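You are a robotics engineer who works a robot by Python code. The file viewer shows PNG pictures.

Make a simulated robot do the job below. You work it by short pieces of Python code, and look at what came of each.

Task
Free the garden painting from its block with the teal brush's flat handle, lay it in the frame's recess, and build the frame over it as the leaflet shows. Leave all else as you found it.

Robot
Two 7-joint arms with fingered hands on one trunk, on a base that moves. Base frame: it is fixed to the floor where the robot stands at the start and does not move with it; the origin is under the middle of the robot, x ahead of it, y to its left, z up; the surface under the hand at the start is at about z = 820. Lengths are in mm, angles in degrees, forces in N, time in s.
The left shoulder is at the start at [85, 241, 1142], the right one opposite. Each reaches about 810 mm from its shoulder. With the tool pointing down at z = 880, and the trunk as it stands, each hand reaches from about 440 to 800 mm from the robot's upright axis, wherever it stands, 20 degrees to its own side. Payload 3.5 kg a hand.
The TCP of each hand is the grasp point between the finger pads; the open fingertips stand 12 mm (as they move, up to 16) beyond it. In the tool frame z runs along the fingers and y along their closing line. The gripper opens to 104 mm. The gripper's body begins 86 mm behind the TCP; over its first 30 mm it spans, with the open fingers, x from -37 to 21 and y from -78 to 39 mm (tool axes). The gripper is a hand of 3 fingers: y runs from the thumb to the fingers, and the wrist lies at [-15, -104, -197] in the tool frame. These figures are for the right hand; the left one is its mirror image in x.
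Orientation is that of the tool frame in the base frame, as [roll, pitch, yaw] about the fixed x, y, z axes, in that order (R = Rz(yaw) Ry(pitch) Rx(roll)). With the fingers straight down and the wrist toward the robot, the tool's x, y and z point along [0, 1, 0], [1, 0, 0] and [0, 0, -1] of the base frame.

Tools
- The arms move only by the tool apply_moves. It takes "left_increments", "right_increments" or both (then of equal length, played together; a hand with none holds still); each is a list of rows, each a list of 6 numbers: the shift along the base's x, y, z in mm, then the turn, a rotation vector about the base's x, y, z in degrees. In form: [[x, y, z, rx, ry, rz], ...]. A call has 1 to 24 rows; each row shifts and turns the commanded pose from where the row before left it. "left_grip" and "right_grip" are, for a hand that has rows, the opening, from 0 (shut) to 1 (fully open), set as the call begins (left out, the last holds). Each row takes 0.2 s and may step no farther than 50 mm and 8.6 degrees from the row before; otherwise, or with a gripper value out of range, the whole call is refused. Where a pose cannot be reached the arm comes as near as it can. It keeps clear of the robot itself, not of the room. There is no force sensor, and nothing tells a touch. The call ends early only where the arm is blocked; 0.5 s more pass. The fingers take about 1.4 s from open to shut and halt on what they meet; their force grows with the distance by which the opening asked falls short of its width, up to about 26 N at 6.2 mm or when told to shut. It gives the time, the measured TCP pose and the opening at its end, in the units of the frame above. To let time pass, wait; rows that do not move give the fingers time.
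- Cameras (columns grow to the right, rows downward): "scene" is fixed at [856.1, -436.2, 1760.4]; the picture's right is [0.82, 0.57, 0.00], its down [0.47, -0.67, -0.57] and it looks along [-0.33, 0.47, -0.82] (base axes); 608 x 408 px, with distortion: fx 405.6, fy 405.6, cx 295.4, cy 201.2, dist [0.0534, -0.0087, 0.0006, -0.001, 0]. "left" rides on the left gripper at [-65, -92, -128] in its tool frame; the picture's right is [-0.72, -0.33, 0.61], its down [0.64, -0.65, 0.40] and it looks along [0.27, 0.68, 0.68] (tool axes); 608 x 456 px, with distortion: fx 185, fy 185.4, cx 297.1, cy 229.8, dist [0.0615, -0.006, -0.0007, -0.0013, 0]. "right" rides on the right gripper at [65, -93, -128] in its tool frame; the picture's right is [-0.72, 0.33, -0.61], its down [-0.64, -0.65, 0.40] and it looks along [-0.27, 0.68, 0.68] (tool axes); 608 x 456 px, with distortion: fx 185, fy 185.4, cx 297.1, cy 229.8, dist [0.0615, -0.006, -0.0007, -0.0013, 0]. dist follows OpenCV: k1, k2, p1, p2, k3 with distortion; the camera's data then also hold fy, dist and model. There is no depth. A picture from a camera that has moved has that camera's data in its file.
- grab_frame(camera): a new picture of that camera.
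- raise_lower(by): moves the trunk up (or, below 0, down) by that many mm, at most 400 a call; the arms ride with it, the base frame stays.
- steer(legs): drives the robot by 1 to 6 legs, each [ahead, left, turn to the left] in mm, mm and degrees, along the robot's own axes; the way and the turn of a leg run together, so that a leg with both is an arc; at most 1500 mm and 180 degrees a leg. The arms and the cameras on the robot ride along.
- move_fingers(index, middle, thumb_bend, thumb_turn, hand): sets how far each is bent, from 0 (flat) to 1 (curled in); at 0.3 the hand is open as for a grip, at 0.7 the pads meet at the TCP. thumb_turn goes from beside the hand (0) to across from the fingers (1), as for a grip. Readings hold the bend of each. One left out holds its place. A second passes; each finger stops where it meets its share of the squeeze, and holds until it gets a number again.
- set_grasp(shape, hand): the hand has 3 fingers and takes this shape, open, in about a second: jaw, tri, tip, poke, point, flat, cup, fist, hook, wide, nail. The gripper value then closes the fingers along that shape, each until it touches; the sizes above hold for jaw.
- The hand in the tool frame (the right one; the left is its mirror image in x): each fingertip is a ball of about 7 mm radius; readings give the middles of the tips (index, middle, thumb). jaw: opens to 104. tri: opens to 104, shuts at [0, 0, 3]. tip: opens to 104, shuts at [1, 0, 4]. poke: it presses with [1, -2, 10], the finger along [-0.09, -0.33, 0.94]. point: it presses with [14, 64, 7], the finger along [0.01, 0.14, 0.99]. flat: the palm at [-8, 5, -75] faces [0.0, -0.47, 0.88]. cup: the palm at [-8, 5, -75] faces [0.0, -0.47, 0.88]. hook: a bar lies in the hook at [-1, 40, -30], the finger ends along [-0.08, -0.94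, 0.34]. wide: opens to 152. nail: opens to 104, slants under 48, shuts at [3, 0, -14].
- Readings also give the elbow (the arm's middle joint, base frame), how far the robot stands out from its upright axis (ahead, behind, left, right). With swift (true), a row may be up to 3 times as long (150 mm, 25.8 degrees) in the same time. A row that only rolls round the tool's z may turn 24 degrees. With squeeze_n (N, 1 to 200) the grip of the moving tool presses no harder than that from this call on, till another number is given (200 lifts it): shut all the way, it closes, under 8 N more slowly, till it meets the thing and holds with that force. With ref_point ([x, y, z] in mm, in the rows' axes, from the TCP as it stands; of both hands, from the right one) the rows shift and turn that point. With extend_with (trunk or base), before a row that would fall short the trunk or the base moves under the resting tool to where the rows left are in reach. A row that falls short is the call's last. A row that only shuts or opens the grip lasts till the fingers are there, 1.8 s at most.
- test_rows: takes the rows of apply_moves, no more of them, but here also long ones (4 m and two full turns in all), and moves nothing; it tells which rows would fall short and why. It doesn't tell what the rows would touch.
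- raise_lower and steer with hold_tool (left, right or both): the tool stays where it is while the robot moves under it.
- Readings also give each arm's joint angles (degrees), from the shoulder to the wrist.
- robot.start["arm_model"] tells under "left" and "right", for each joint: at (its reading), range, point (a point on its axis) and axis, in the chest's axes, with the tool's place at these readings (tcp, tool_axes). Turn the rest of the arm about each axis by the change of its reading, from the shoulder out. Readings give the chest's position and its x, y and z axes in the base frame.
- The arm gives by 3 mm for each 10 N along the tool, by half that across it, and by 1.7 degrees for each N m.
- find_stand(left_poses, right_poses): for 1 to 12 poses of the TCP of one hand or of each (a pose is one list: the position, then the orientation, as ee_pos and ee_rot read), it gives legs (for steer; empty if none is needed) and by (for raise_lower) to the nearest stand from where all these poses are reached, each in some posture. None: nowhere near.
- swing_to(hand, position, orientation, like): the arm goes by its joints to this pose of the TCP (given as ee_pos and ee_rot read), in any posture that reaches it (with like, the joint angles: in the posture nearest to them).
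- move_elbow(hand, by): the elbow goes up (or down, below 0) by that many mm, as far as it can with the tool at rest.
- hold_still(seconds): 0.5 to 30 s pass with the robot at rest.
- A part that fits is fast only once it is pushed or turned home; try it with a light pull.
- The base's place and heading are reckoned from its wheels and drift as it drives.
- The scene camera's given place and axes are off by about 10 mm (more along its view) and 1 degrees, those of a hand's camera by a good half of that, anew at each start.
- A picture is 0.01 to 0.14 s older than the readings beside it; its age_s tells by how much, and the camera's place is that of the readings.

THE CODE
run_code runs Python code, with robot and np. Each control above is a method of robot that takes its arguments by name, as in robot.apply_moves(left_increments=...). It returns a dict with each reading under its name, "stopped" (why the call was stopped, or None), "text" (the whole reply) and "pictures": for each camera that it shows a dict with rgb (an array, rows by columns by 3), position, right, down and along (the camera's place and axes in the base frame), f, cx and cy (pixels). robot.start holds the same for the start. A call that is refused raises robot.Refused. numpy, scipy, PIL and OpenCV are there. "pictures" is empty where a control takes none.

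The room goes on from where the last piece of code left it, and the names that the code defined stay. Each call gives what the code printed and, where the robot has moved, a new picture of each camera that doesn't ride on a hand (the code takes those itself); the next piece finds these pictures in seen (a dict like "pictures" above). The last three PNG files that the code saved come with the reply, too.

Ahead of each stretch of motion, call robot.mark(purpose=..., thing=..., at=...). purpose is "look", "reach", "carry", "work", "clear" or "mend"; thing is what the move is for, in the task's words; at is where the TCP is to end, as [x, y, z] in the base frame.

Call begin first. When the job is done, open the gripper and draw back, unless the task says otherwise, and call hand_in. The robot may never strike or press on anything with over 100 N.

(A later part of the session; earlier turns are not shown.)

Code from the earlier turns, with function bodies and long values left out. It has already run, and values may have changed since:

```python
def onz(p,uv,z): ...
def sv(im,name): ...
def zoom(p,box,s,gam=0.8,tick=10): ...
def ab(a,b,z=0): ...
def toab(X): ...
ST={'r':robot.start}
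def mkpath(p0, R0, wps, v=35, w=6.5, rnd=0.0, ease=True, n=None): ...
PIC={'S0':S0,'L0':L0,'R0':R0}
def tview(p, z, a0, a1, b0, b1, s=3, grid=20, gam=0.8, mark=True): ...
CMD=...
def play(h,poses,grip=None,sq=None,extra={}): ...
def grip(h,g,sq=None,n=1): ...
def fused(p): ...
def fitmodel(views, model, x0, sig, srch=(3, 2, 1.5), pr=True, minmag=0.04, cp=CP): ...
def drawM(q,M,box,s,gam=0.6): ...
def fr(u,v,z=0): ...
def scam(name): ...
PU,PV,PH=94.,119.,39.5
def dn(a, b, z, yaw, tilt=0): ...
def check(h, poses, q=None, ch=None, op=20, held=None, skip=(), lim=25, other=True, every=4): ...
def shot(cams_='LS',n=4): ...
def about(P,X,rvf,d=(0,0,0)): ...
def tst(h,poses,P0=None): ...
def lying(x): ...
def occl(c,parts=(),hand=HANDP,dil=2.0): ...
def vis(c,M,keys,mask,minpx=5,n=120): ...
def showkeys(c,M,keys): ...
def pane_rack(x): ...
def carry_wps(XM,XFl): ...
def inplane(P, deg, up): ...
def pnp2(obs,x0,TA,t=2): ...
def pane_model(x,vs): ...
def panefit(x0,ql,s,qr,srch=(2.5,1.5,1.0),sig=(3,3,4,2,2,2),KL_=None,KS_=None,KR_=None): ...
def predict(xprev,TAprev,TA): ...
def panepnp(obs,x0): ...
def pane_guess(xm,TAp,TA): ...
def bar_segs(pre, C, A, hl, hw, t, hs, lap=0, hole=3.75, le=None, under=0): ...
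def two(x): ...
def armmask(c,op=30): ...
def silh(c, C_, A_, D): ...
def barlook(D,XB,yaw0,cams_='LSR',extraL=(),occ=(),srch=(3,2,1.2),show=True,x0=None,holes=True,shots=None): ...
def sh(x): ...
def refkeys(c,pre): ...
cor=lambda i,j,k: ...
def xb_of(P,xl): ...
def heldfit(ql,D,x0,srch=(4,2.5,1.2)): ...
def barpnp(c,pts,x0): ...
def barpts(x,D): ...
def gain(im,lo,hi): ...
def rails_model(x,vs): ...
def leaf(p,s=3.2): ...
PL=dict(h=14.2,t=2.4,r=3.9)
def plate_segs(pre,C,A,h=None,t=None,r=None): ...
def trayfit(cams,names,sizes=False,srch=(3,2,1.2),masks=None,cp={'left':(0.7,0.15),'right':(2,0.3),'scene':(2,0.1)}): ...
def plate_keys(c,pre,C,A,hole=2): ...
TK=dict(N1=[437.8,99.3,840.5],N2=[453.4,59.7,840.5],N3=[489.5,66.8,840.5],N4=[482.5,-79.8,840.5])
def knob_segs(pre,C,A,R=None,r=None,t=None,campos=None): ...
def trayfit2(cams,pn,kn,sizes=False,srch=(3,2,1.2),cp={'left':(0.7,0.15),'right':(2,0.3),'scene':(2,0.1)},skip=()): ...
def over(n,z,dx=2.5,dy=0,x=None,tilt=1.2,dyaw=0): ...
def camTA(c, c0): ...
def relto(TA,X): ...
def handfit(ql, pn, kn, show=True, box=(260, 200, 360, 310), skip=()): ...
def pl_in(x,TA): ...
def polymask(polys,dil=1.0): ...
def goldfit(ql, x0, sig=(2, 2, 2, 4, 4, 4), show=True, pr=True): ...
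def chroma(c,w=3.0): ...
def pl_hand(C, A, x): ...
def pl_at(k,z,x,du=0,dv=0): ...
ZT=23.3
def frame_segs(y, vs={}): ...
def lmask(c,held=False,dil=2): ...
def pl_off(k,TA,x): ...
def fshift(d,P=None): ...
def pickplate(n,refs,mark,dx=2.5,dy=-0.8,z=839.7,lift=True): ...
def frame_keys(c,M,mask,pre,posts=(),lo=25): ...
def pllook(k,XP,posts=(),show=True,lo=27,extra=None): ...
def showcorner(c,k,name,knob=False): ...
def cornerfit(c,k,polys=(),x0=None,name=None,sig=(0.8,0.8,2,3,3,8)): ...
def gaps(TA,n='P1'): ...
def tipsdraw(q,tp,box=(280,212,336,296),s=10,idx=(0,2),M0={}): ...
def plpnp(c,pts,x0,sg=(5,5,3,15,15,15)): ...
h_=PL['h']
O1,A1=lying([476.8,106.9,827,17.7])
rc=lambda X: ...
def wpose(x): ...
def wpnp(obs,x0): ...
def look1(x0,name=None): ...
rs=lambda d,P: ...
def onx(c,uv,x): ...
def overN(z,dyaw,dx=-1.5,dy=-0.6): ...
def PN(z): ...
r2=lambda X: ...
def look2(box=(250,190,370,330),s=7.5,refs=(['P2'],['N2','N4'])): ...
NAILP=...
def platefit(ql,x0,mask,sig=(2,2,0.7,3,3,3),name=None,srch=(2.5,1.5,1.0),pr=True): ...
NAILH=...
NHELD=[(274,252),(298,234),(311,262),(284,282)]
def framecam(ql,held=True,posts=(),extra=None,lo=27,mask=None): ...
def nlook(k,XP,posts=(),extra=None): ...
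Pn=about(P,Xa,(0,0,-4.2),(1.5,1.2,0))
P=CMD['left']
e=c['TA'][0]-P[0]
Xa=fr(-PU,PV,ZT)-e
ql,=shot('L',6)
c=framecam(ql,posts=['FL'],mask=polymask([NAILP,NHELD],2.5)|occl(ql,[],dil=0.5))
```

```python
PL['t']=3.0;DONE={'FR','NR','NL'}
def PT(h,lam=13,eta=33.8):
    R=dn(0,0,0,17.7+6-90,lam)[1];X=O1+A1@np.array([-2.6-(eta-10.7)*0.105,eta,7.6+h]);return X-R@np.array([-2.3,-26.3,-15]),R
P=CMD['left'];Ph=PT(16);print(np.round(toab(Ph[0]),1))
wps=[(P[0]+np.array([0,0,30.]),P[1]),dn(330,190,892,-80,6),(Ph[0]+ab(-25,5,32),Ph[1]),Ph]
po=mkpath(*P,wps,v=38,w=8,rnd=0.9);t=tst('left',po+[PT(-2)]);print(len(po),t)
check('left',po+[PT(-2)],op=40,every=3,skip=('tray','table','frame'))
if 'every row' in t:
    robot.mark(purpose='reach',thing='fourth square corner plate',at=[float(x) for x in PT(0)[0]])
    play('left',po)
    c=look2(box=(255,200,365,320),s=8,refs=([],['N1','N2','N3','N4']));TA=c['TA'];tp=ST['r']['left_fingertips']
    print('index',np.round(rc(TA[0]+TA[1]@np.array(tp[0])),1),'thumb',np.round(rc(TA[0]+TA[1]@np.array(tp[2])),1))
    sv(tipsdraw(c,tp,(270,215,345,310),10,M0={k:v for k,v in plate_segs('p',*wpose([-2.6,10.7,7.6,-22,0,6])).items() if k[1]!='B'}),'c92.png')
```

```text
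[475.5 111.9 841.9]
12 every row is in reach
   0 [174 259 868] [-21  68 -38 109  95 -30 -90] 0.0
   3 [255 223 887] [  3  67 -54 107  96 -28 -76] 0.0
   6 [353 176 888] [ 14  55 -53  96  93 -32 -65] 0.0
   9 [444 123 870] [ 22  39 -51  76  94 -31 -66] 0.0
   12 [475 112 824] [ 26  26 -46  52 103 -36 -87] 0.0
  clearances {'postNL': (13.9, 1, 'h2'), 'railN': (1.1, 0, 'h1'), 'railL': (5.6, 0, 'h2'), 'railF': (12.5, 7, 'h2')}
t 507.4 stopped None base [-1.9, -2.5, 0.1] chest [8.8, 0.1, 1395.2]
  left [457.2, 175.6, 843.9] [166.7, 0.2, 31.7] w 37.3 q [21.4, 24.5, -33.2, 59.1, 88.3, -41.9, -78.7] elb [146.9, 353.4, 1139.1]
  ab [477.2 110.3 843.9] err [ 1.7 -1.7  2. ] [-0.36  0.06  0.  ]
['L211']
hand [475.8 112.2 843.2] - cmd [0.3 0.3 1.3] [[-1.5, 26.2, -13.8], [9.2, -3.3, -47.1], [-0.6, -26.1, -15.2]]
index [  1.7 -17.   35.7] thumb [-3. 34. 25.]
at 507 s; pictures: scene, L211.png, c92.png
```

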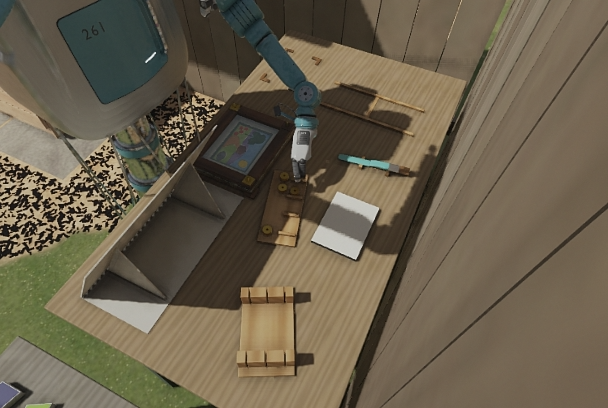

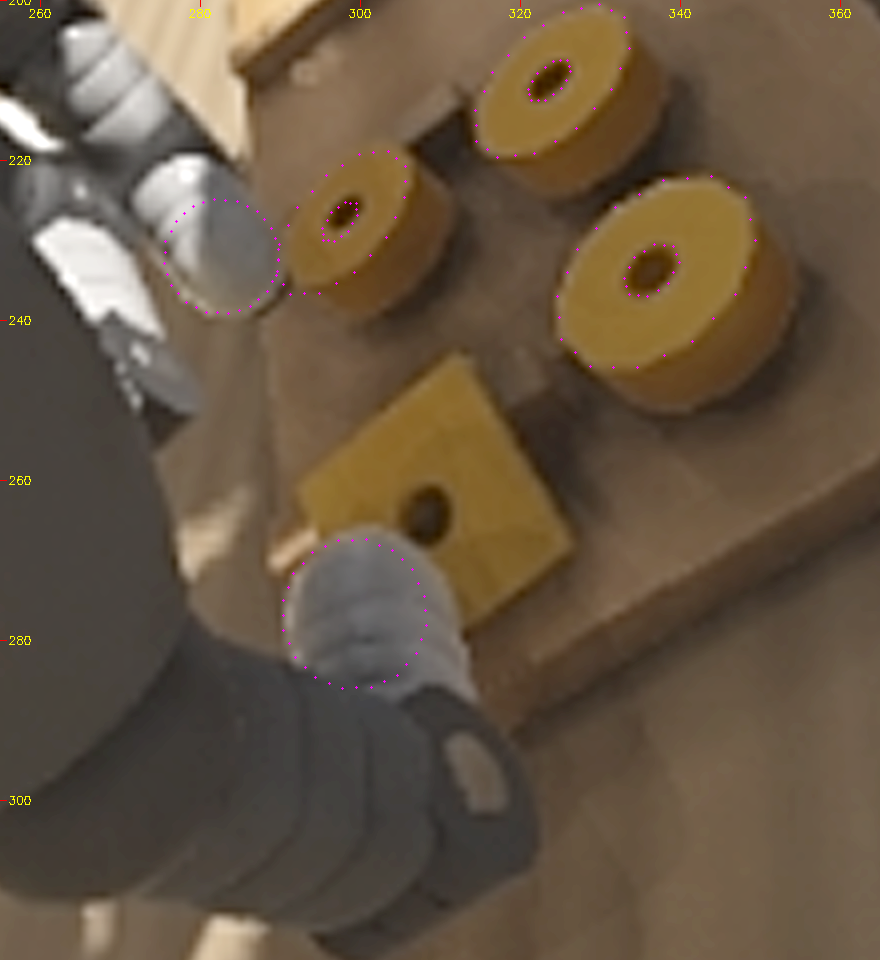

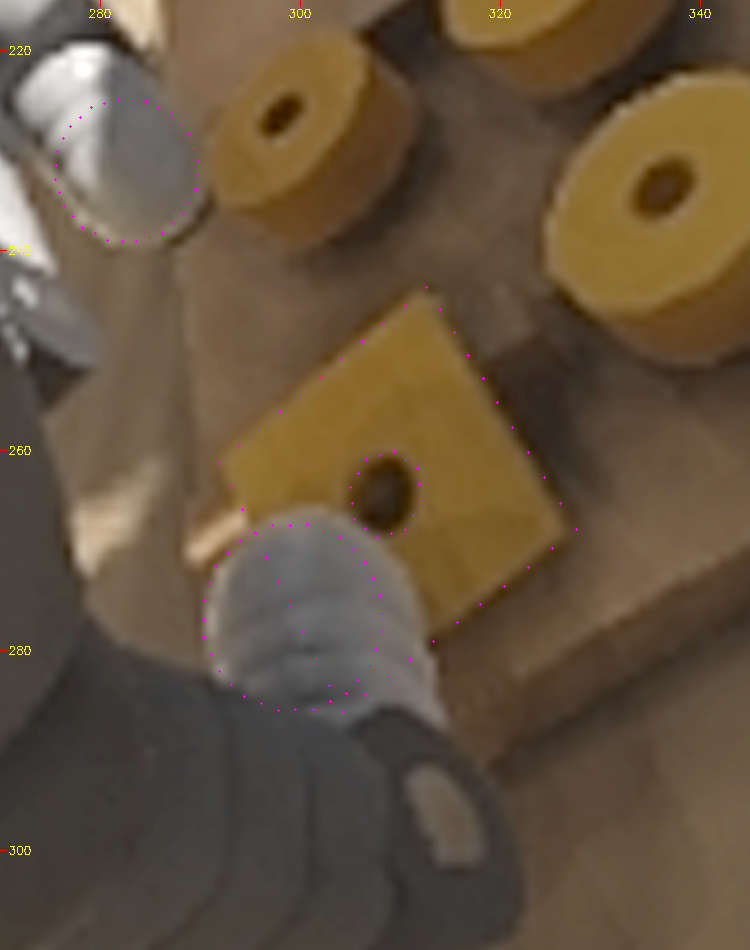

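```python
P=CMD['left'];Pn=PT(-1.6,eta=33.4);dz=Pn[0]-P[0]
play('left',[(P[0]+dz*f,P[1]) for f in (0.15,0.45,0.75,0.92,1.0)])
def look3():
    c=look2(box=(255,200,365,320),s=8,refs=([],['N1','N2','N3','N4']));TA=c['TA'];tp=ST['r']['left_fingertips']
    print('index',np.round(rc(TA[0]+TA[1]@np.array(tp[0])),1),'thumb',np.round(rc(TA[0]+TA[1]@np.array(tp[2])),1))
    sv(tipsdraw(c,tp,(265,215,340,310),10,M0={k:v for k,v in plate_segs('p',*wpose([-2.3,10.7,7.6,-21,0,6])).items() if k[1]!='B'}),c['name']+'.png');return c
c=look3()
```

```text
t 508.7 stopped None base [-1.9, -2.5, 0.1] chest [8.7, 0.0, 1395.2]
  left [455.8, 177.4, 824.8] [166.8, 0.2, 31.8] w 37.6 q [22.2, 21.8, -31.8, 52.5, 90.7, -42.2, -85.3] elb [151.1, 337.7, 1136.3]
  ab [476.1 112.2 824.8] err [0.4 0.7 0.5] [-0.26  0.1   0.1 ]
['L212']
hand [475.4 114.  825.8] - cmd [-0.3  2.4  1.5] [[-1.5, 26.2, -13.8], [9.2, -3.3, -47.1], [-0.6, -26.1, -15.2]]
index [  1.8 -15.2  18.3] thumb [-2.9 35.8  7.7]
at 509 s; pictures: scene, L212.png
```

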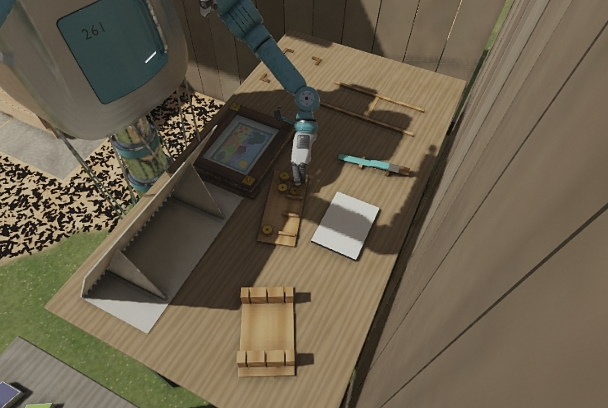

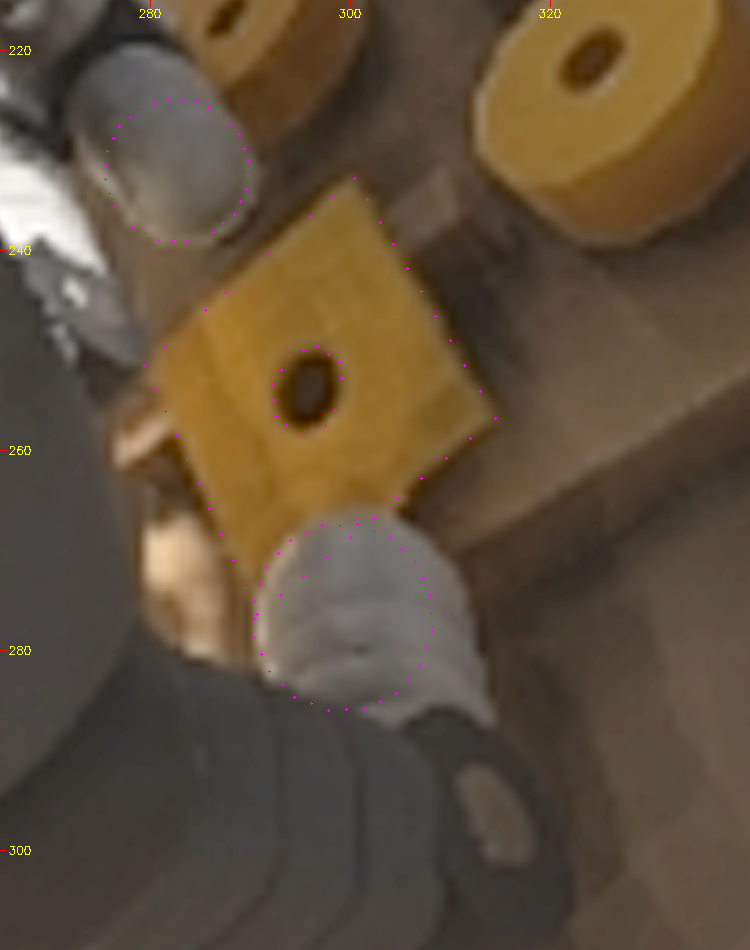

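```python
P=CMD['left'];play('left',[rs(d,P) for d in [(0,-2.4,0),(0,-2.6,-1.8)]])
c=look3()
```

```text
t 509.3 stopped None base [-1.9, -2.4, 0.1] chest [8.8, 0.8, 1395.0]
  left [456.4, 175.1, 824.6] [166.9, 0.1, 31.8] w 37.8 q [22.5, 21.4, -31.9, 52.1, 90.3, -42.0, -85.2] elb [155.4, 336.6, 1134.4]
  ab [476.3 109.9 824.6] err [-0.1  0.8  2.1] [-0.13  0.05  0.1 ]
['L213']
hand [475.9 112.5 825.2] - cmd [-0.5  3.4  2.7] [[-1.5, 26.2, -13.8], [9.2, -3.3, -47.1], [-0.8, -26.4, -16.9]]
index [  1.8 -16.8  17.6] thumb [-3.1 34.9  8.6]
at 509 s; pictures: scene, L213.png
```

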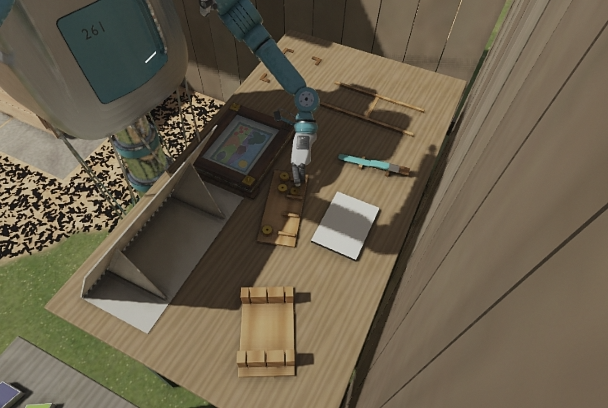

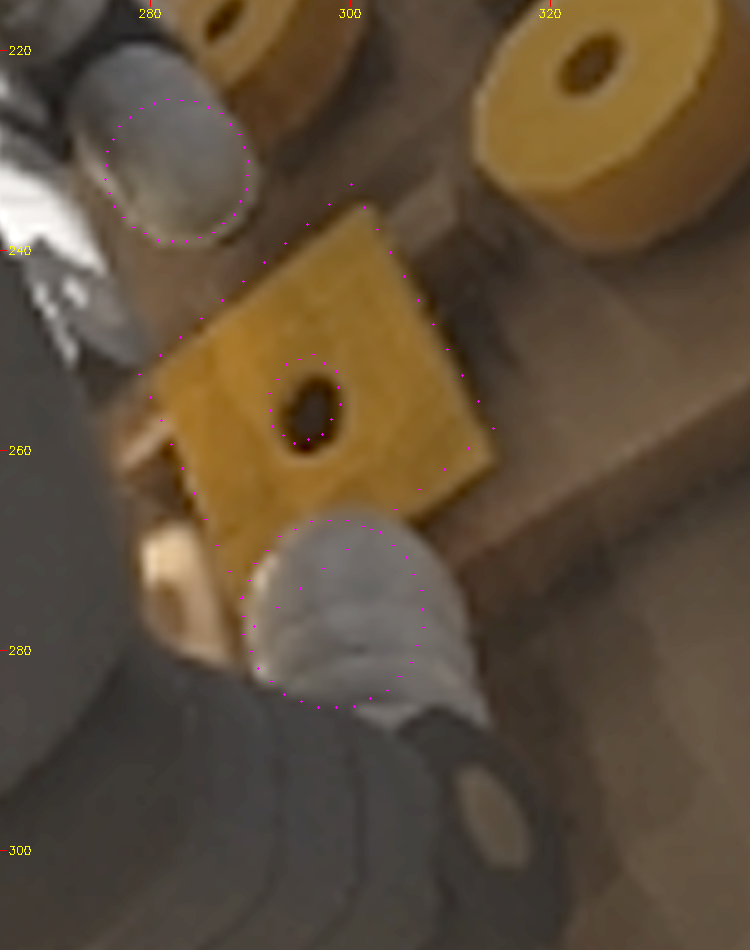

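```python
xw=wpnp([(c,(-h_,-h_,0),(301.6,235.2)),(c,(-h_,h_,0),(314.6,261.0)),(c,(h_,-h_,0),(280.3,253.2)),(c,(0,0,0),(296.1,256.5))],[-2.3,12.5,7.2,-20,0,4])
C_,A_=wpose(xw);print('corners',[np.round(rc(C_+A_@np.array([i*h_,j*h_,0])),1).tolist() for i in (-1,1) for j in (-1,1)])
print('in tool',[np.round(relto(c['TA'],C_+A_@np.array([0,j*h_,0])),1).tolist() for j in (-1,0,1)])
print('tray end',np.round(rc(onz(c,[(312,270),(325,262.5),(338,254)],825.9)),1))
q212=fused(PIC['L212']);sv(np.hstack([gain(zoom(p,(280,235,350,305),10,0.6),20,170) for p in (q212,c)]),'c93.png')
```

```text
pnp [-2.3, 12.4, 6.9, -20.0, 1.1, 2.7] [0.0, -0.1, -0.0, -0.1, -0.0, -0.1, -0.0, 0.2] sd [0.9 1.6 1.3 1.9 1.6 0.8]
corners [[-15.4, -1.2, 12.0], [-16.8, 24.8, 2.5], [12.2, 0.0, 11.2], [10.9, 26.0, 1.8]]
in tool [[-3.1, 8.7, -11.7], [-2.4, -5.0, -10.1], [-1.7, -18.7, -8.4]]
tray end [[-10.5  28.   -1.1]
 [-23.5  28.9  -1.1]
 [-35.9  28.9  -1.1]]
at 509 s; pictures: c93.png
```

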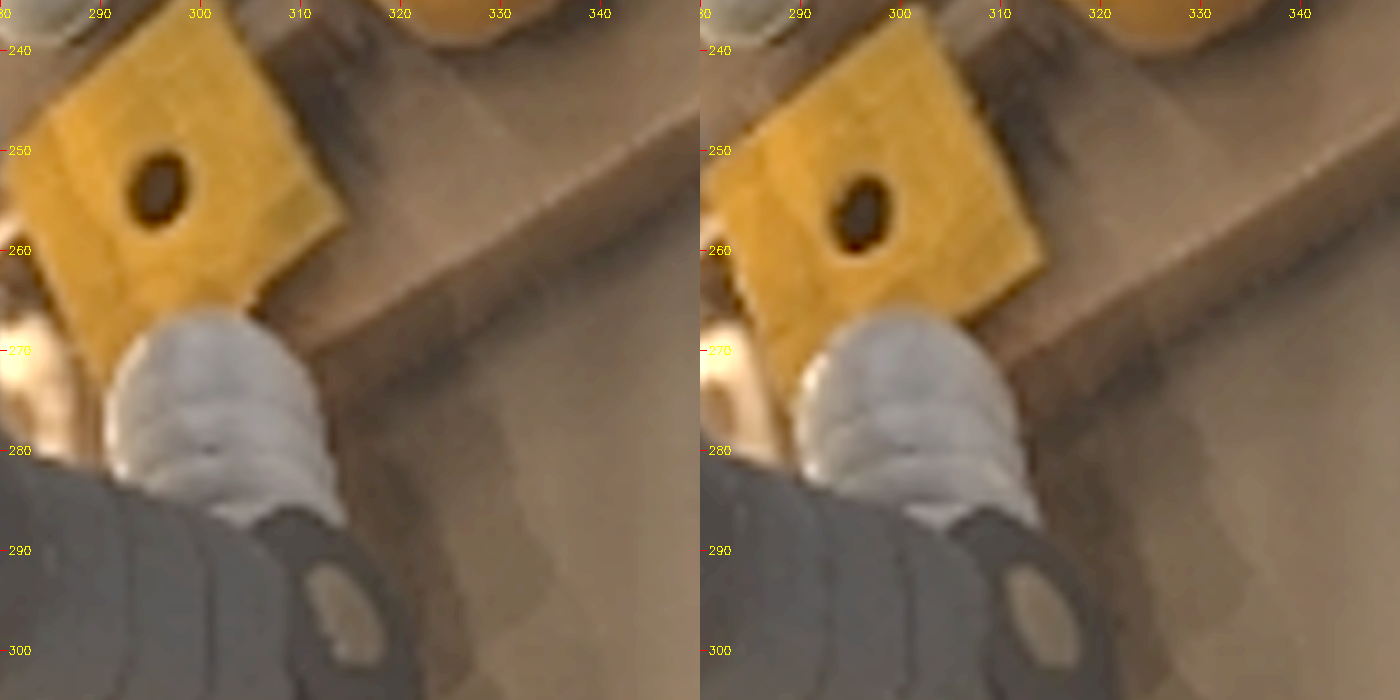

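```python
grip('left',0.0,5)
c=look3()
```

```text
t 510.7 stopped None base [-1.9, -2.5, 0.1] chest [8.9, 0.7, 1395.0]
  left [457.8, 175.2, 824.0] [167.0, 0.0, 31.8] w 25.7 q [22.7, 21.4, -32.0, 51.9, 90.1, -42.0, -85.1] elb [157.3, 339.6, 1136.4]
  ab [477.7 109.8 824. ] err [1.3 0.7 1.5] [-0.  -0.   0.1]
  tips [[-1.8, 21.6, -13.3], [9.2, -3.3, -47.1], [-1.7, -19.5, -15.2]] bend [0.71, 0.93, 0.5, 1.0]
['L214']
hand [476.3 113.8 823.6] - cmd [-0.1  4.7  1.1] [[-1.8, 21.6, -13.3], [9.2, -3.3, -47.1], [-1.7, -19.5, -15.2]]
index [  1.9 -11.4  14.5] thumb [-2.5 28.8  7. ]
at 511 s; pictures: scene, L214.png
```

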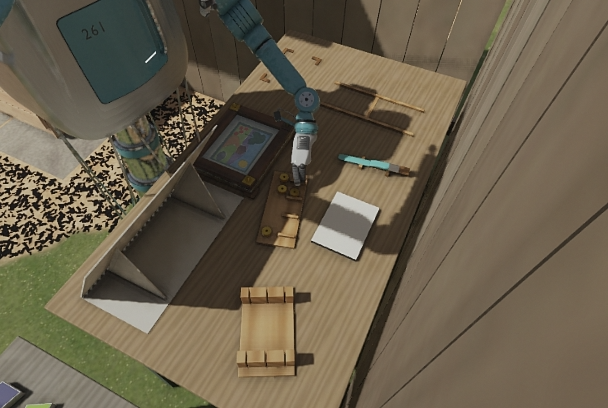

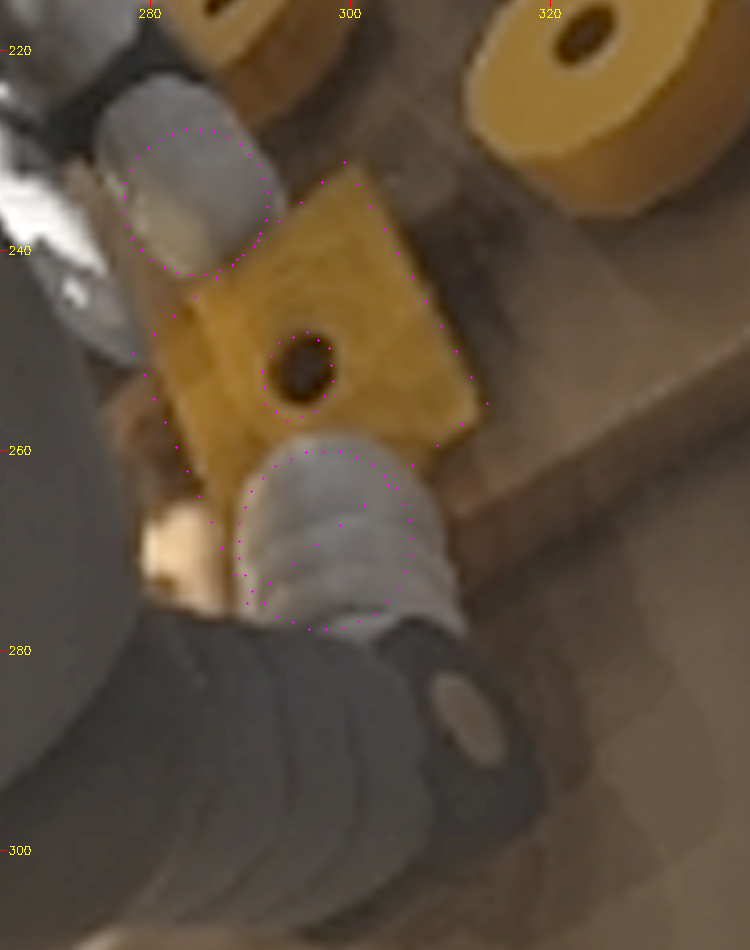

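```python
q214=fused(PIC['L214'])
xi=plpnp(q214,[((-h_,-h_,0),(300.4,231.0)),((-h_,h_,0),(313.3,256.3)),((h_,-h_,0),(280.6,249.0)),((0,0,0),(295.2,251.8))],[-2,0,-11,-10,0,0],sg=(4,4,2,10,8,8))
robot.mark(purpose='carry',thing='fourth square corner plate',at=[float(x) for x in fr(PU,PV,20)])
P=CMD['left'];play('left',[(P[0]+[0,0,z],P[1]) for z in (5,12,20,28,34)]);print(ST['r']['left_fingertips'])
ql,=shot('L',8);sv(np.hstack([gain(zoom(p,(268,218,328,288),11,0.6),20,200) for p in (q214,ql)]),'c94.png')
```

```text
pnp [-3.5, -0.6, -10.0, -7.6, -5.5, 4.1] [0.1, -0.1, -0.2, -0.2, -0.2, -0.1, 0.3, 0.4] sd [0.7 1.3 1.5 1.7 1.6 0.7]
t 512.3 stopped None base [-1.9, -2.5, 0.1] chest [9.4, 0.0, 1395.2]
  left [456.8, 175.3, 855.5] [166.9, 0.1, 31.7] w 3.8 q [20.8, 26.1, -33.6, 63.5, 85.7, -41.9, -73.9] elb [143.3, 360.2, 1139.4]
  ab [476.8 110.  855.5] err [ 0.3  0.9 -1. ] [-0.13  0.05  0.  ]
[[-3.9, 6.3, -13.8], [9.2, -3.3, -47.1], [-3.1, -11.0, -15.1]]
['L215']
at 512 s; pictures: scene, c94.png
```

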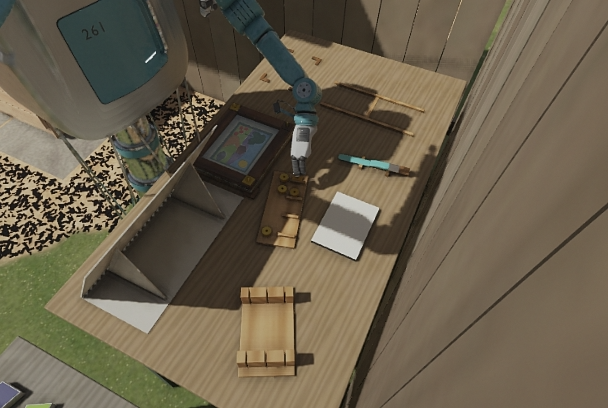

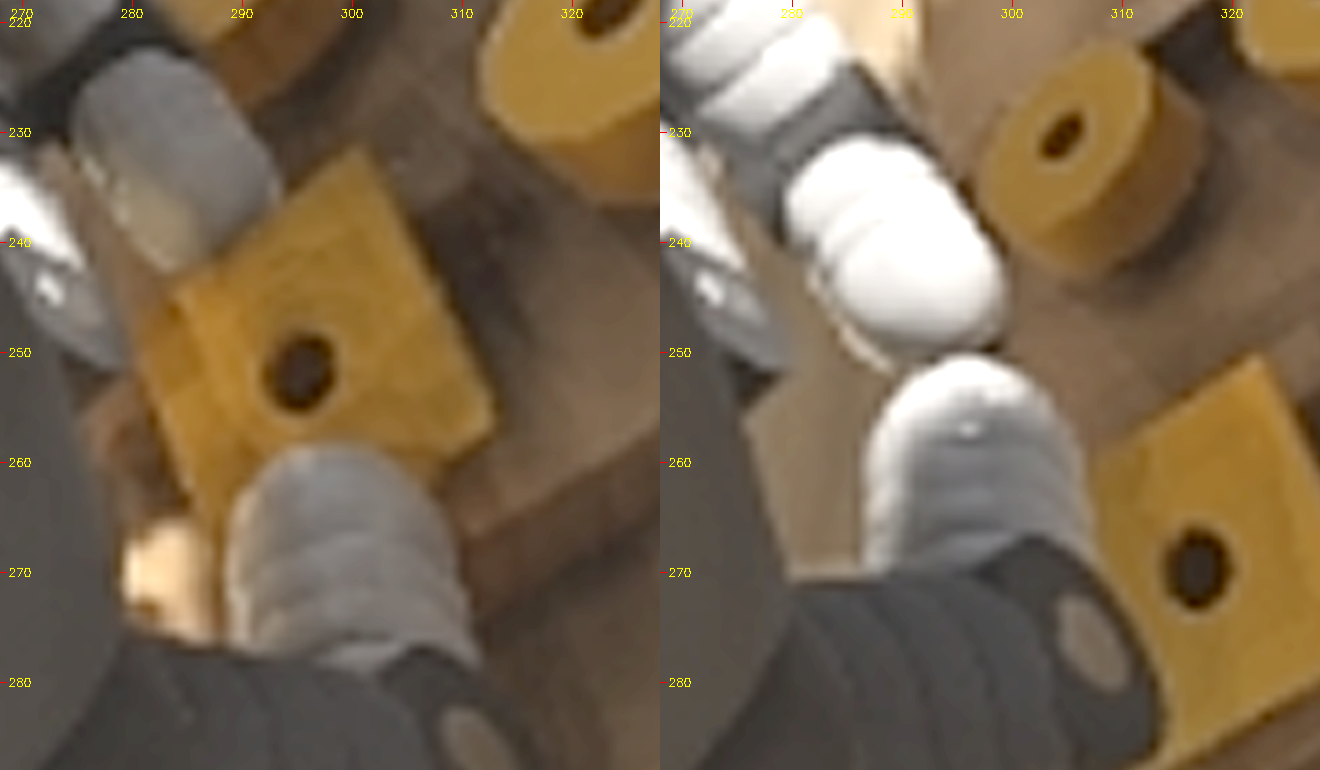

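```python
NAILC=[(0,170),(250,170),(265,200),(292,228),(300,244),(300,251),(306,257),(308,267),(315,277),(315,287),(300,300),(262,305),(200,290),(0,456)]
def trayscan(ql,mask,kn=('N1','N2','N3','N4'),srch=(5,3,1.5)):
    # camera pose against the knobs (tray taken as one body)
    M={}
    for n in kn: M.update(knob_segs(n,ab(*TK[n]),np.eye(3)))
    K=[n+'o%d'%i for n in kn for i in range(12)]+[n+'h%d'%i for n in kn for i in range(8)]
    x,cs=fitmodel([(ql,vis(ql,M,K,mask,minpx=0.5),4,0.3)],lambda x:M,[0],[1],srch=srch,minmag=0.02,cp={'left':(3,0.5)},pr=False)
    c=dict(cs[0]);c['TA']=camTA(cs[0],ql);c['M']=M;print('hand - cmd',np.round(toab(c['TA'][0]-CMD['left'][0]),1),'- reading',np.round(toab(c['TA'][0]-ql['TA'][0]),1));return c
c=trayscan(ql,polymask([NAILC],2))
sv(gain(drawM(c,{k:v for k,v in c['M'].items() if k[2]!='b'},(280,190,380,310),9,0.6),20,200),'c95.png')
s,qr=shot('SR',10);sv(np.hstack([gain(tview(p,840,410,570,-110,140,s=3,gam=0.7),30,220) for p in (scam('Sx3'),s)]),'c96.png')
```

```text
hand - cmd [ 2.9 -1.7 -2.5] - reading [ 1.7 -2.4 -2.3]
['S107', 'R67']
at 512 s; pictures: c95.png, c96.png
```

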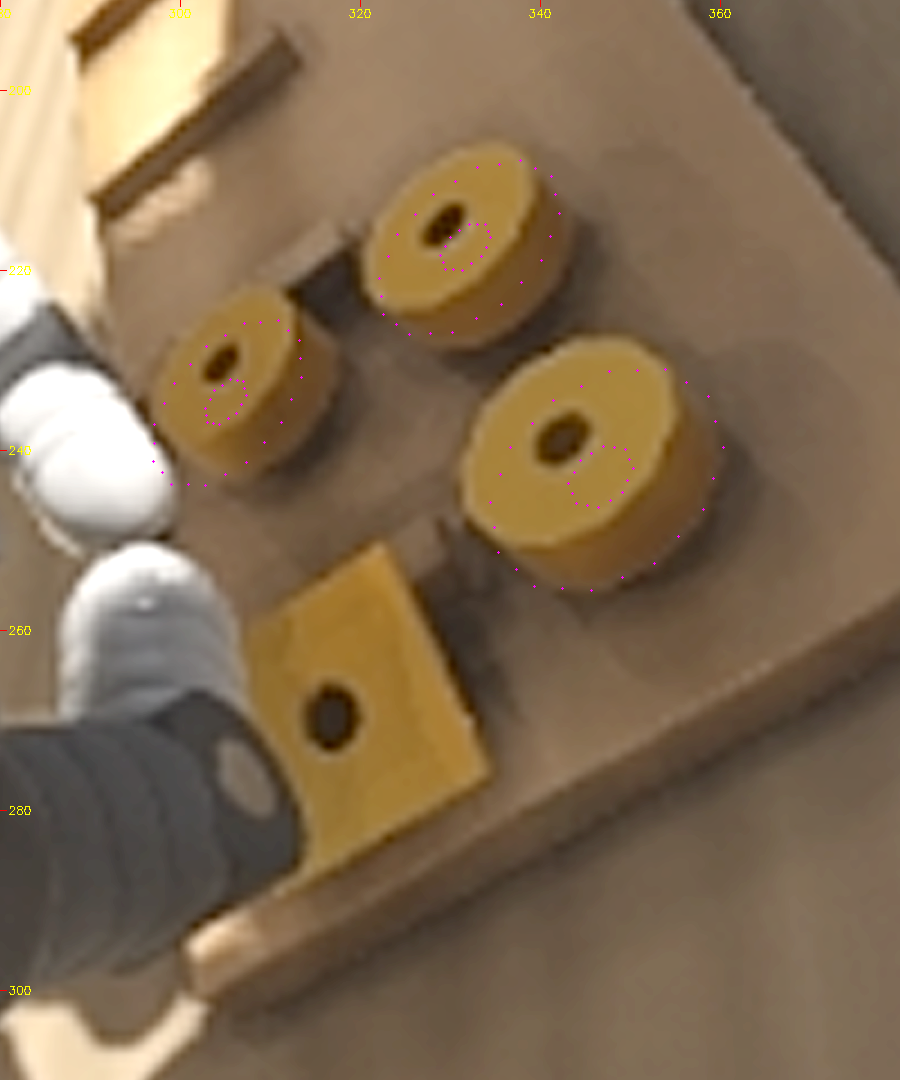

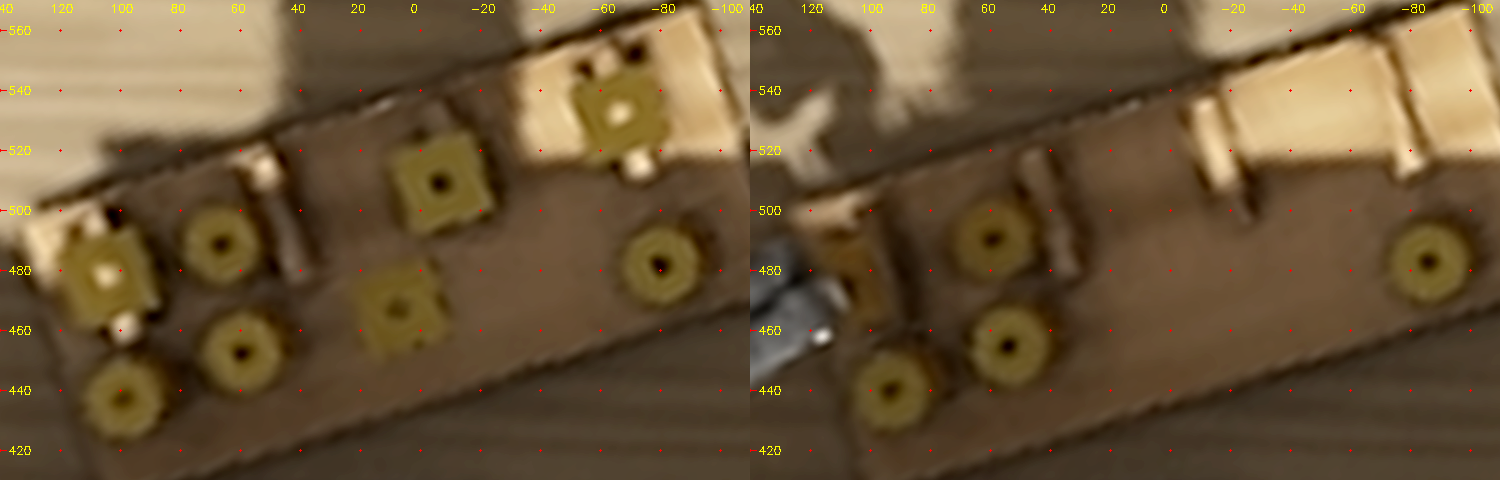

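```python
TK0={k:list(v) for k,v in TK.items()}
for k,uv in (('N1',(342.4,238.7)),('N2',(329.3,214.9)),('N3',(304.6,230.3))):
    X=toab(onz(ql,[uv],840.1)[0]);print(k,np.round(X,1),np.round(X-TK0[k],1));TK[k]=list(X)
TK['N4']=[TK0['N4'][0]+1.5,TK0['N4'][1]-6.5,840.0]
def knobfit(cams,kn,masks,srch=(2.5,1.5,1.0),cp={'left':(0.5,0.1),'right':(2,0.3),'scene':(1.5,0.1)},zs=0.4):
    x0=np.concatenate([TK[n] for n in kn])
    def mod(x):
        M={}
        for i,n in enumerate(kn): M.update(knob_segs(n,ab(*x[3*i:3*i+3]),np.eye(3)))
        return M
    V=[(c,vis(c,mod(x0),[n+'o%d'%i for n in kn for i in range(12)]+([n+'h%d'%i for n in kn for i in range(8)]*2 if c['cam']=='left' else []),m,minpx=0.5),4,0.3) for c,m in zip(cams,masks)]
    x,cs=fitmodel(V,mod,x0,[3,3,zs]*len(kn),srch=srch,minmag=0.02,cp=cp,pr=False)
    res={n:x[3*i:3*i+3] for i,n in enumerate(kn)};print({k:np.round(v,1).tolist() for k,v in res.items()});return res,cs,mod(x)
res,cs,M=knobfit([ql,s],['N1','N2','N3','N4'],[polymask([NAILC],2),occl(s,[],hand=None)])
for k,v in res.items(): TK[k]=list(v);print(k,np.round(v-TK0[k],1))
sh=np.mean([res[k]-TK0[k] for k in ('N1','N2','N3')],0);O1,A1=lying([476.8+sh[0],106.9+sh[1],827,17.7]);c=dict(cs[0]);c['TA']=camTA(cs[0],ql)
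xw=wpnp([(c,(-h_,-h_,0),(322.4,250.1)),(c,(-h_,h_,0),(334.6,275.6)),(c,(0,0,0),(316.8,269.6))],[-2.3,12.5,7.0,-20,0,3])
print('tray end',np.round(rc(onz(c,[(311,292),(340,277),(378,257.5)],825.9)),1),'corner',np.round(rc(onz(c,[(301,295.5)],825.9)),1),'ridge end',np.round(rc(onz(c,[(327.5,246.8),(329.7,252.8)],833.8)),1))
M.update(plate_segs('p',*wpose(xw)));sv(gain(drawM(c,{k:v for k,v in M.items() if k[2]!='b' and k[1]!='B'},(280,190,380,310),9,0.6),20,200),'c97.png')
```

```text
N1 [441.1  92.6 840.1] [ 3.7 -6.2  0. ]
N2 [456.1  52.6 840.1] [ 3.4 -6.7 -0. ]
N3 [491.4  58.  840.1] [ 2.7 -8.2 -0. ]
{'N1': [441.0, 92.8, 840.1], 'N2': [455.9, 53.0, 840.1], 'N3': [491.3, 58.5, 840.0], 'N4': [483.6, -86.9, 840.1]}
N1 [ 3.5 -5.9 -0. ]
N2 [ 3.2 -6.2  0. ]
N3 [ 2.6 -7.8 -0.1]
N4 [ 1.6 -6.5  0.3]
pnp [-2.0, 13.5, 6.9, -19.5, 0.2, -0.5] [-0.0, 0.0, 0.0, -0.0, -0.0, -0.0] sd [0.9 1.6 1.6 2.9 3.6 1.5]
tray end [[ 14.6  25.8  -1.1]
 [-18.8  28.2  -1.1]
 [-55.4  30.7  -1.1]] corner [[27.1 23.1 -1.1]] ridge end [[-20.3  -4.4   6.8]
 [-20.4   4.3   6.8]]
at 512 s; pictures: c97.png
```

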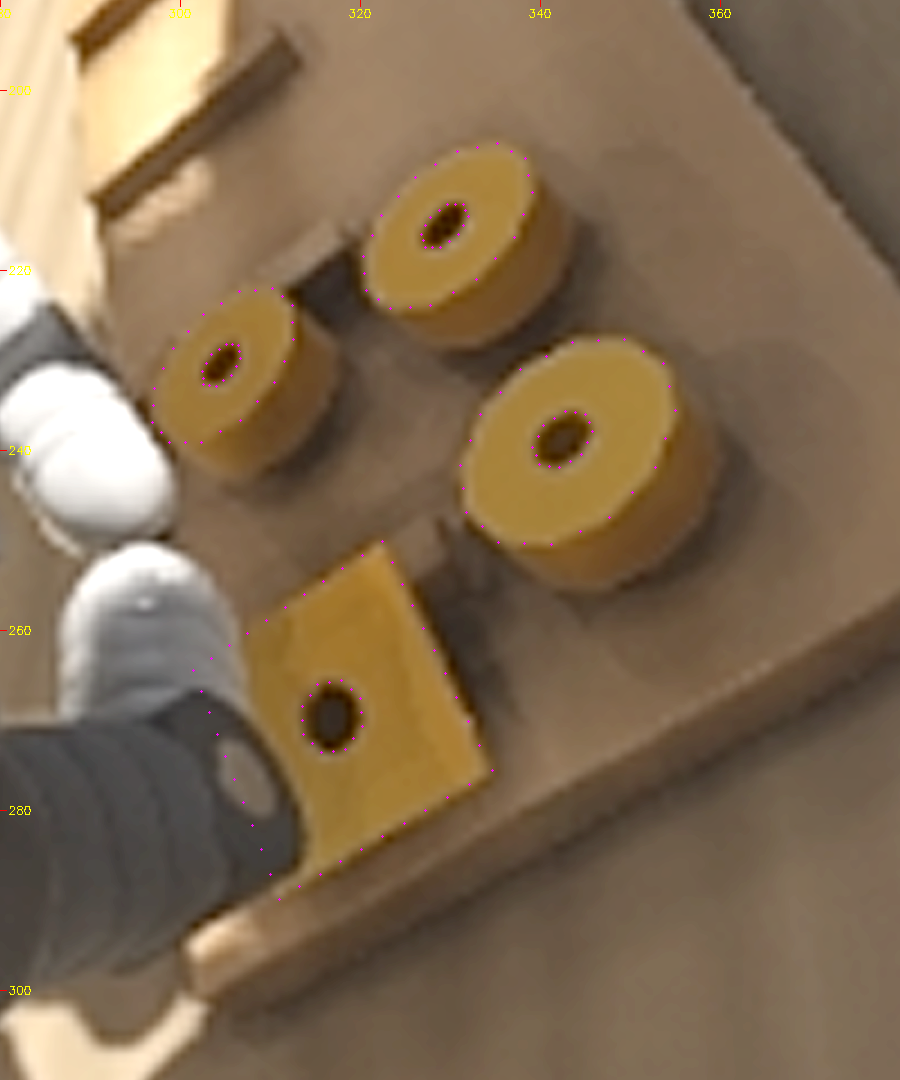

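```python
def PI(eta,z,lam=5):
    R=dn(0,0,0,17.7-90,lam)[1];return O1+A1@np.array([-2.0,eta,z])-R@np.array([-1.5,26.2,-13.8]),R
e=c['TA'][0]-CMD['left'][0];print(np.round(toab(e),1))
P=CMD['left'];po=mkpath(*P,[PI(-12,32),PI(-11.5,17.3)],v=6,w=3,rnd=0.8);print(len(po),tst('left',po))
robot.mark(purpose='mend',thing='fourth square corner plate (lay it flat)',at=[float(x) for x in PI(1,17.3)[0]])
play('left',po,grip=0.36,sq=12)
def look4(x0,kn=('N1','N2','N3','N4'),poly=None):
    ql,=shot('L',6);c=trayscan(ql,polymask([NAILP if poly is None else poly],2),kn,srch=(3,2,1.2));TA=c['TA'];tp=ST['r']['left_fingertips']
    print('index',np.round(rc(TA[0]+TA[1]@np.array(tp[0])),1),'thumb',np.round(rc(TA[0]+TA[1]@np.array(tp[2])),1),tp)
    M={k:v for k,v in {**c['M'],**plate_segs('p',*wpose(x0))}.items() if k[1]!='B' and k[2]!='b'}
    sv(tipsdraw(c,tp,(255,200,345,300),10,M0=M),ql['name']+'.png');return c
c=look4(xw)
```

```text
[ 1.2  0.8 -0.4]
8 every row is in reach
t 514.2 stopped None base [-1.9, -2.5, 0.1] chest [9.4, 0.0, 1395.2]
  left [454.7, 177.5, 827.1] [174.9, 0.1, 25.7] w 36.2 q [27.3, 22.4, -38.4, 52.8, 81.3, -46.2, -76.3] elb [173.1, 341.4, 1146.6]
  ab [475.  112.5 827.1] err [-0.4 -0.4 -1.2] [-0.13  0.06  0.  ]
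['L216']
hand - cmd [ 0.9 -0.3 -0.1] - reading [ 1.1 -0.3  0.7]
index [ -1.8 -12.   17.3] thumb [-0.6 40.8 12.1] [[-2.0, 26.2, -13.8], [9.2, -3.3, -47.1], [-1.0, -26.8, -13.4]]
at 514 s; pictures: scene, L216.png
```

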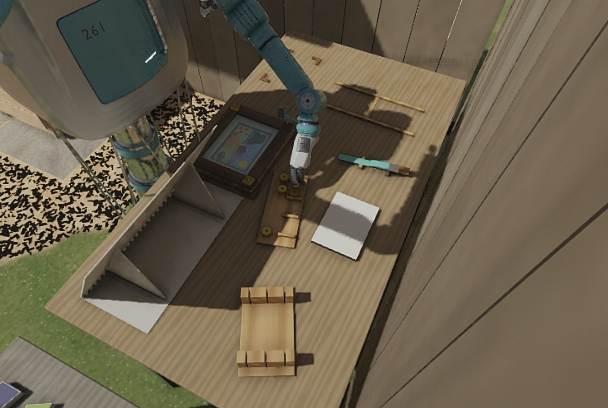

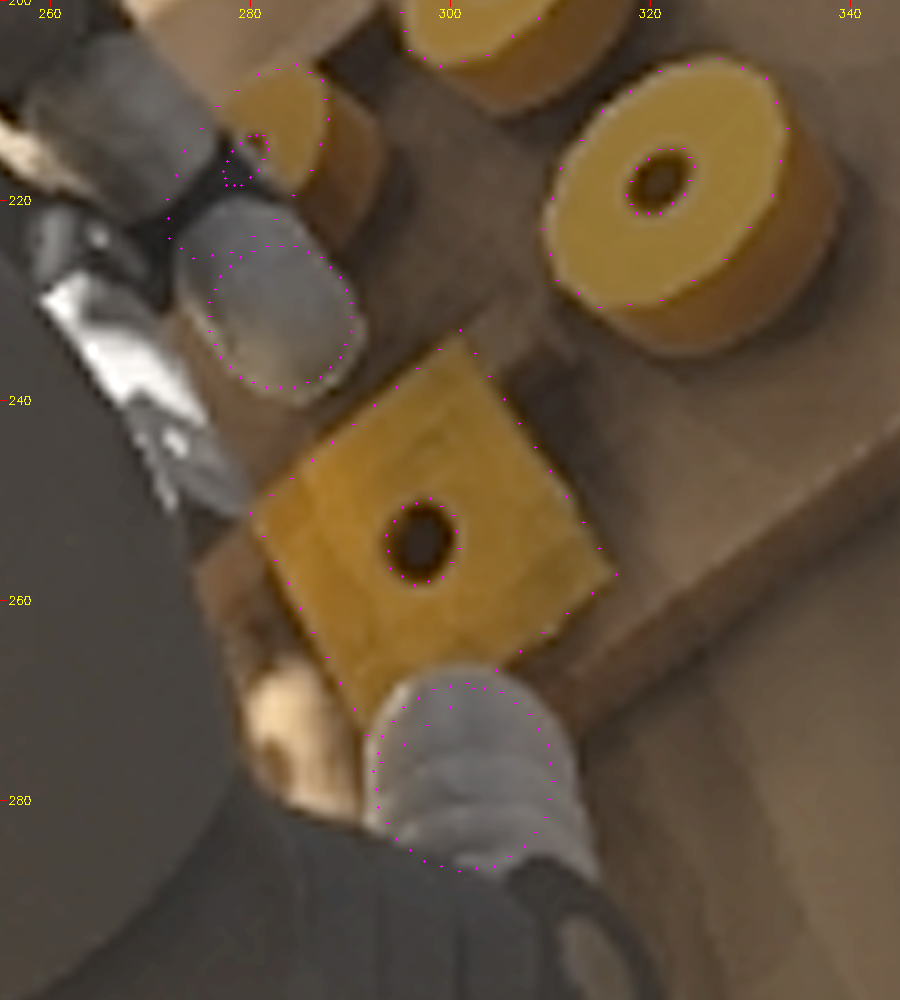

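```python
P=CMD['left'];play('left',[rs(d,P) for d in [(0,3.5,-0.2),(0,7.5,-0.3),(0,10.8,-0.4),(0,13.3,-0.4)]])
c=look4([-2,18.5,1.9,0,0,0])
```

```text
t 515.5 stopped None base [-1.9, -2.5, 0.1] chest [9.3, 0.0, 1395.2]
  left [449.2, 191.7, 826.7] [174.9, 0.1, 25.7] w 36.5 q [26.2, 24.1, -37.5, 54.1, 82.3, -46.9, -77.2] elb [167.7, 344.7, 1149.0]
  ab [471.5 127.3 826.7] err [ 0.2  1.8 -1.2] [-0.13  0.06  0.  ]
['L217']
hand - cmd [1.8 1.3 0.3] - reading [ 0.9 -0.7  0.1]
index [-0.4  2.5 17.2] thumb [ 0.6 55.3 12.1] [[-2.0, 26.2, -13.8], [9.2, -3.3, -47.1], [-1.0, -26.8, -13.4]]
at 516 s; pictures: scene, L217.png
```

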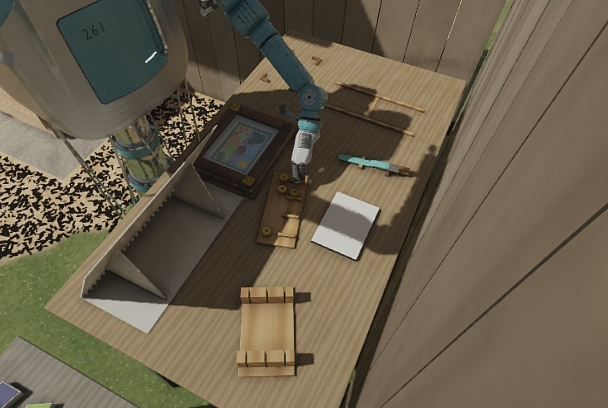

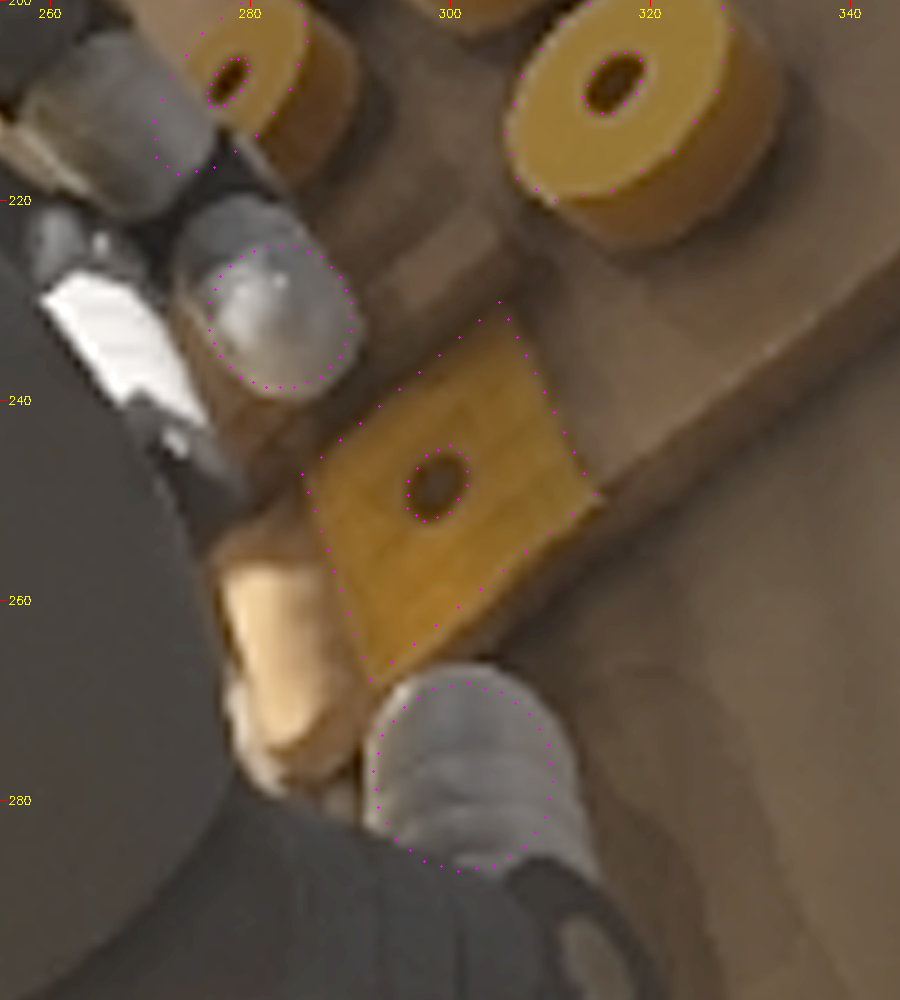

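```python
xw=wpnp([(c,(-h_,-h_,0),(305.0,230.3)),(c,(-h_,h_,0),(315.3,249.6)),(c,(h_,-h_,0),(285.5,247.4)),(c,(h_,h_,0),(292.6,268.6)),(c,(0,0,0),(298.7,248.5))],[-2,18.5,1.9,0,0,0])
print({k:np.round(rc(ab(*v)),1).tolist() for k,v in TK.items()})
def PX(z,yaw=6.7):
    R=dn(0,0,0,yaw,0)[1];T=O1+A1@np.array([-2.2,21,0])-R@np.array([-2,-0.5,0]);T[2]=z;return T,R
P=CMD['left'];po=mkpath(*P,[(P[0]+np.array([0,0,18.]),P[1]),PX(850,-40),PX(846,0),PX(835)],v=14,w=8,rnd=0.7);t=tst('left',po+[PX(819)]);print(len(po),t)
check('left',po+[PX(819)],op=40,every=3,skip=('tray','table','frame'),lim=40)
if 'every row' in t:
    robot.mark(purpose='reach',thing='fourth square corner plate',at=[float(x) for x in PX(821)[0]])
    play('left',po,grip=0.375);c=look4([-2,18.6,1.9,0,0,0])
    print('N1 in tool',np.round(relto(c['TA'],ab(*TK['N1'])),1),'plate in tool',np.round(relto(c['TA'],wpose([-2,18.6,1.9,0,0,0])[0]),1))
```

```text
pnp [-2.4, 19.3, 2.2, -1.1, 0.3, 0.2] [0.0, -0.1, -0.2, 0.1, -0.2, 0.2, 0.0, -0.2, 0.4, 0.0] sd [0.6 1.2 1.2 1.2 1.3 0.8]
{'N1': [-39.4, 4.7, 13.1], 'N2': [-37.2, -37.7, 13.1], 'N3': [-1.9, -43.3, 13.0], 'N4': [-53.4, -179.4, 13.1]}
13 every row is in reach
   0 [471 126 834] [ 27  27 -44  57  86 -44 -74] 0.0
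   3 [472 123 848] [ 34  37 -66  71  75 -26 -33] 0.0
   6 [473 121 849] [ 31  36 -67  79  27 -32  29] 0.0
   9 [472 121 847] [ 31  33 -70  82   6 -47  67] 0.0
   12 [472 122 835] [ 32  28 -73  79   1 -58  86] 0.0
   13 [472 122 819] [ 32  27 -73  74  -1 -56  87] 0.0
  clearances {}
t 518.6 stopped None base [-1.9, -2.5, 0.1] chest [9.7, 0.4, 1397.0]
  left [448.4, 185.0, 835.6] [-180.0, 0.1, 104.9] w 38.2 q [8.5, 8.6, -25.0, 78.9, -16.0, -54.1, 48.2] elb [93.8, 272.8, 1099.7]
  ab [469.8 120.8 835.6] err [-1.9 -0.8  0.6] [-0.1  -0.01  0.2 ]
['L218']
hand - cmd [ 0.1 -0.5  1.6] - reading [1.7 0.1 0.2]
index [25.8 15.  23.6] thumb [-27.8  26.5  23.1] [[-2.2, 28.0, -14.1], [9.2, -3.3, -47.1], [-1.0, -26.8, -13.4]]
N1 in tool [-24.5 -34.   -3.3] plate in tool [-3.8  0.1  7.7]
at 519 s; pictures: scene, L218.png
```

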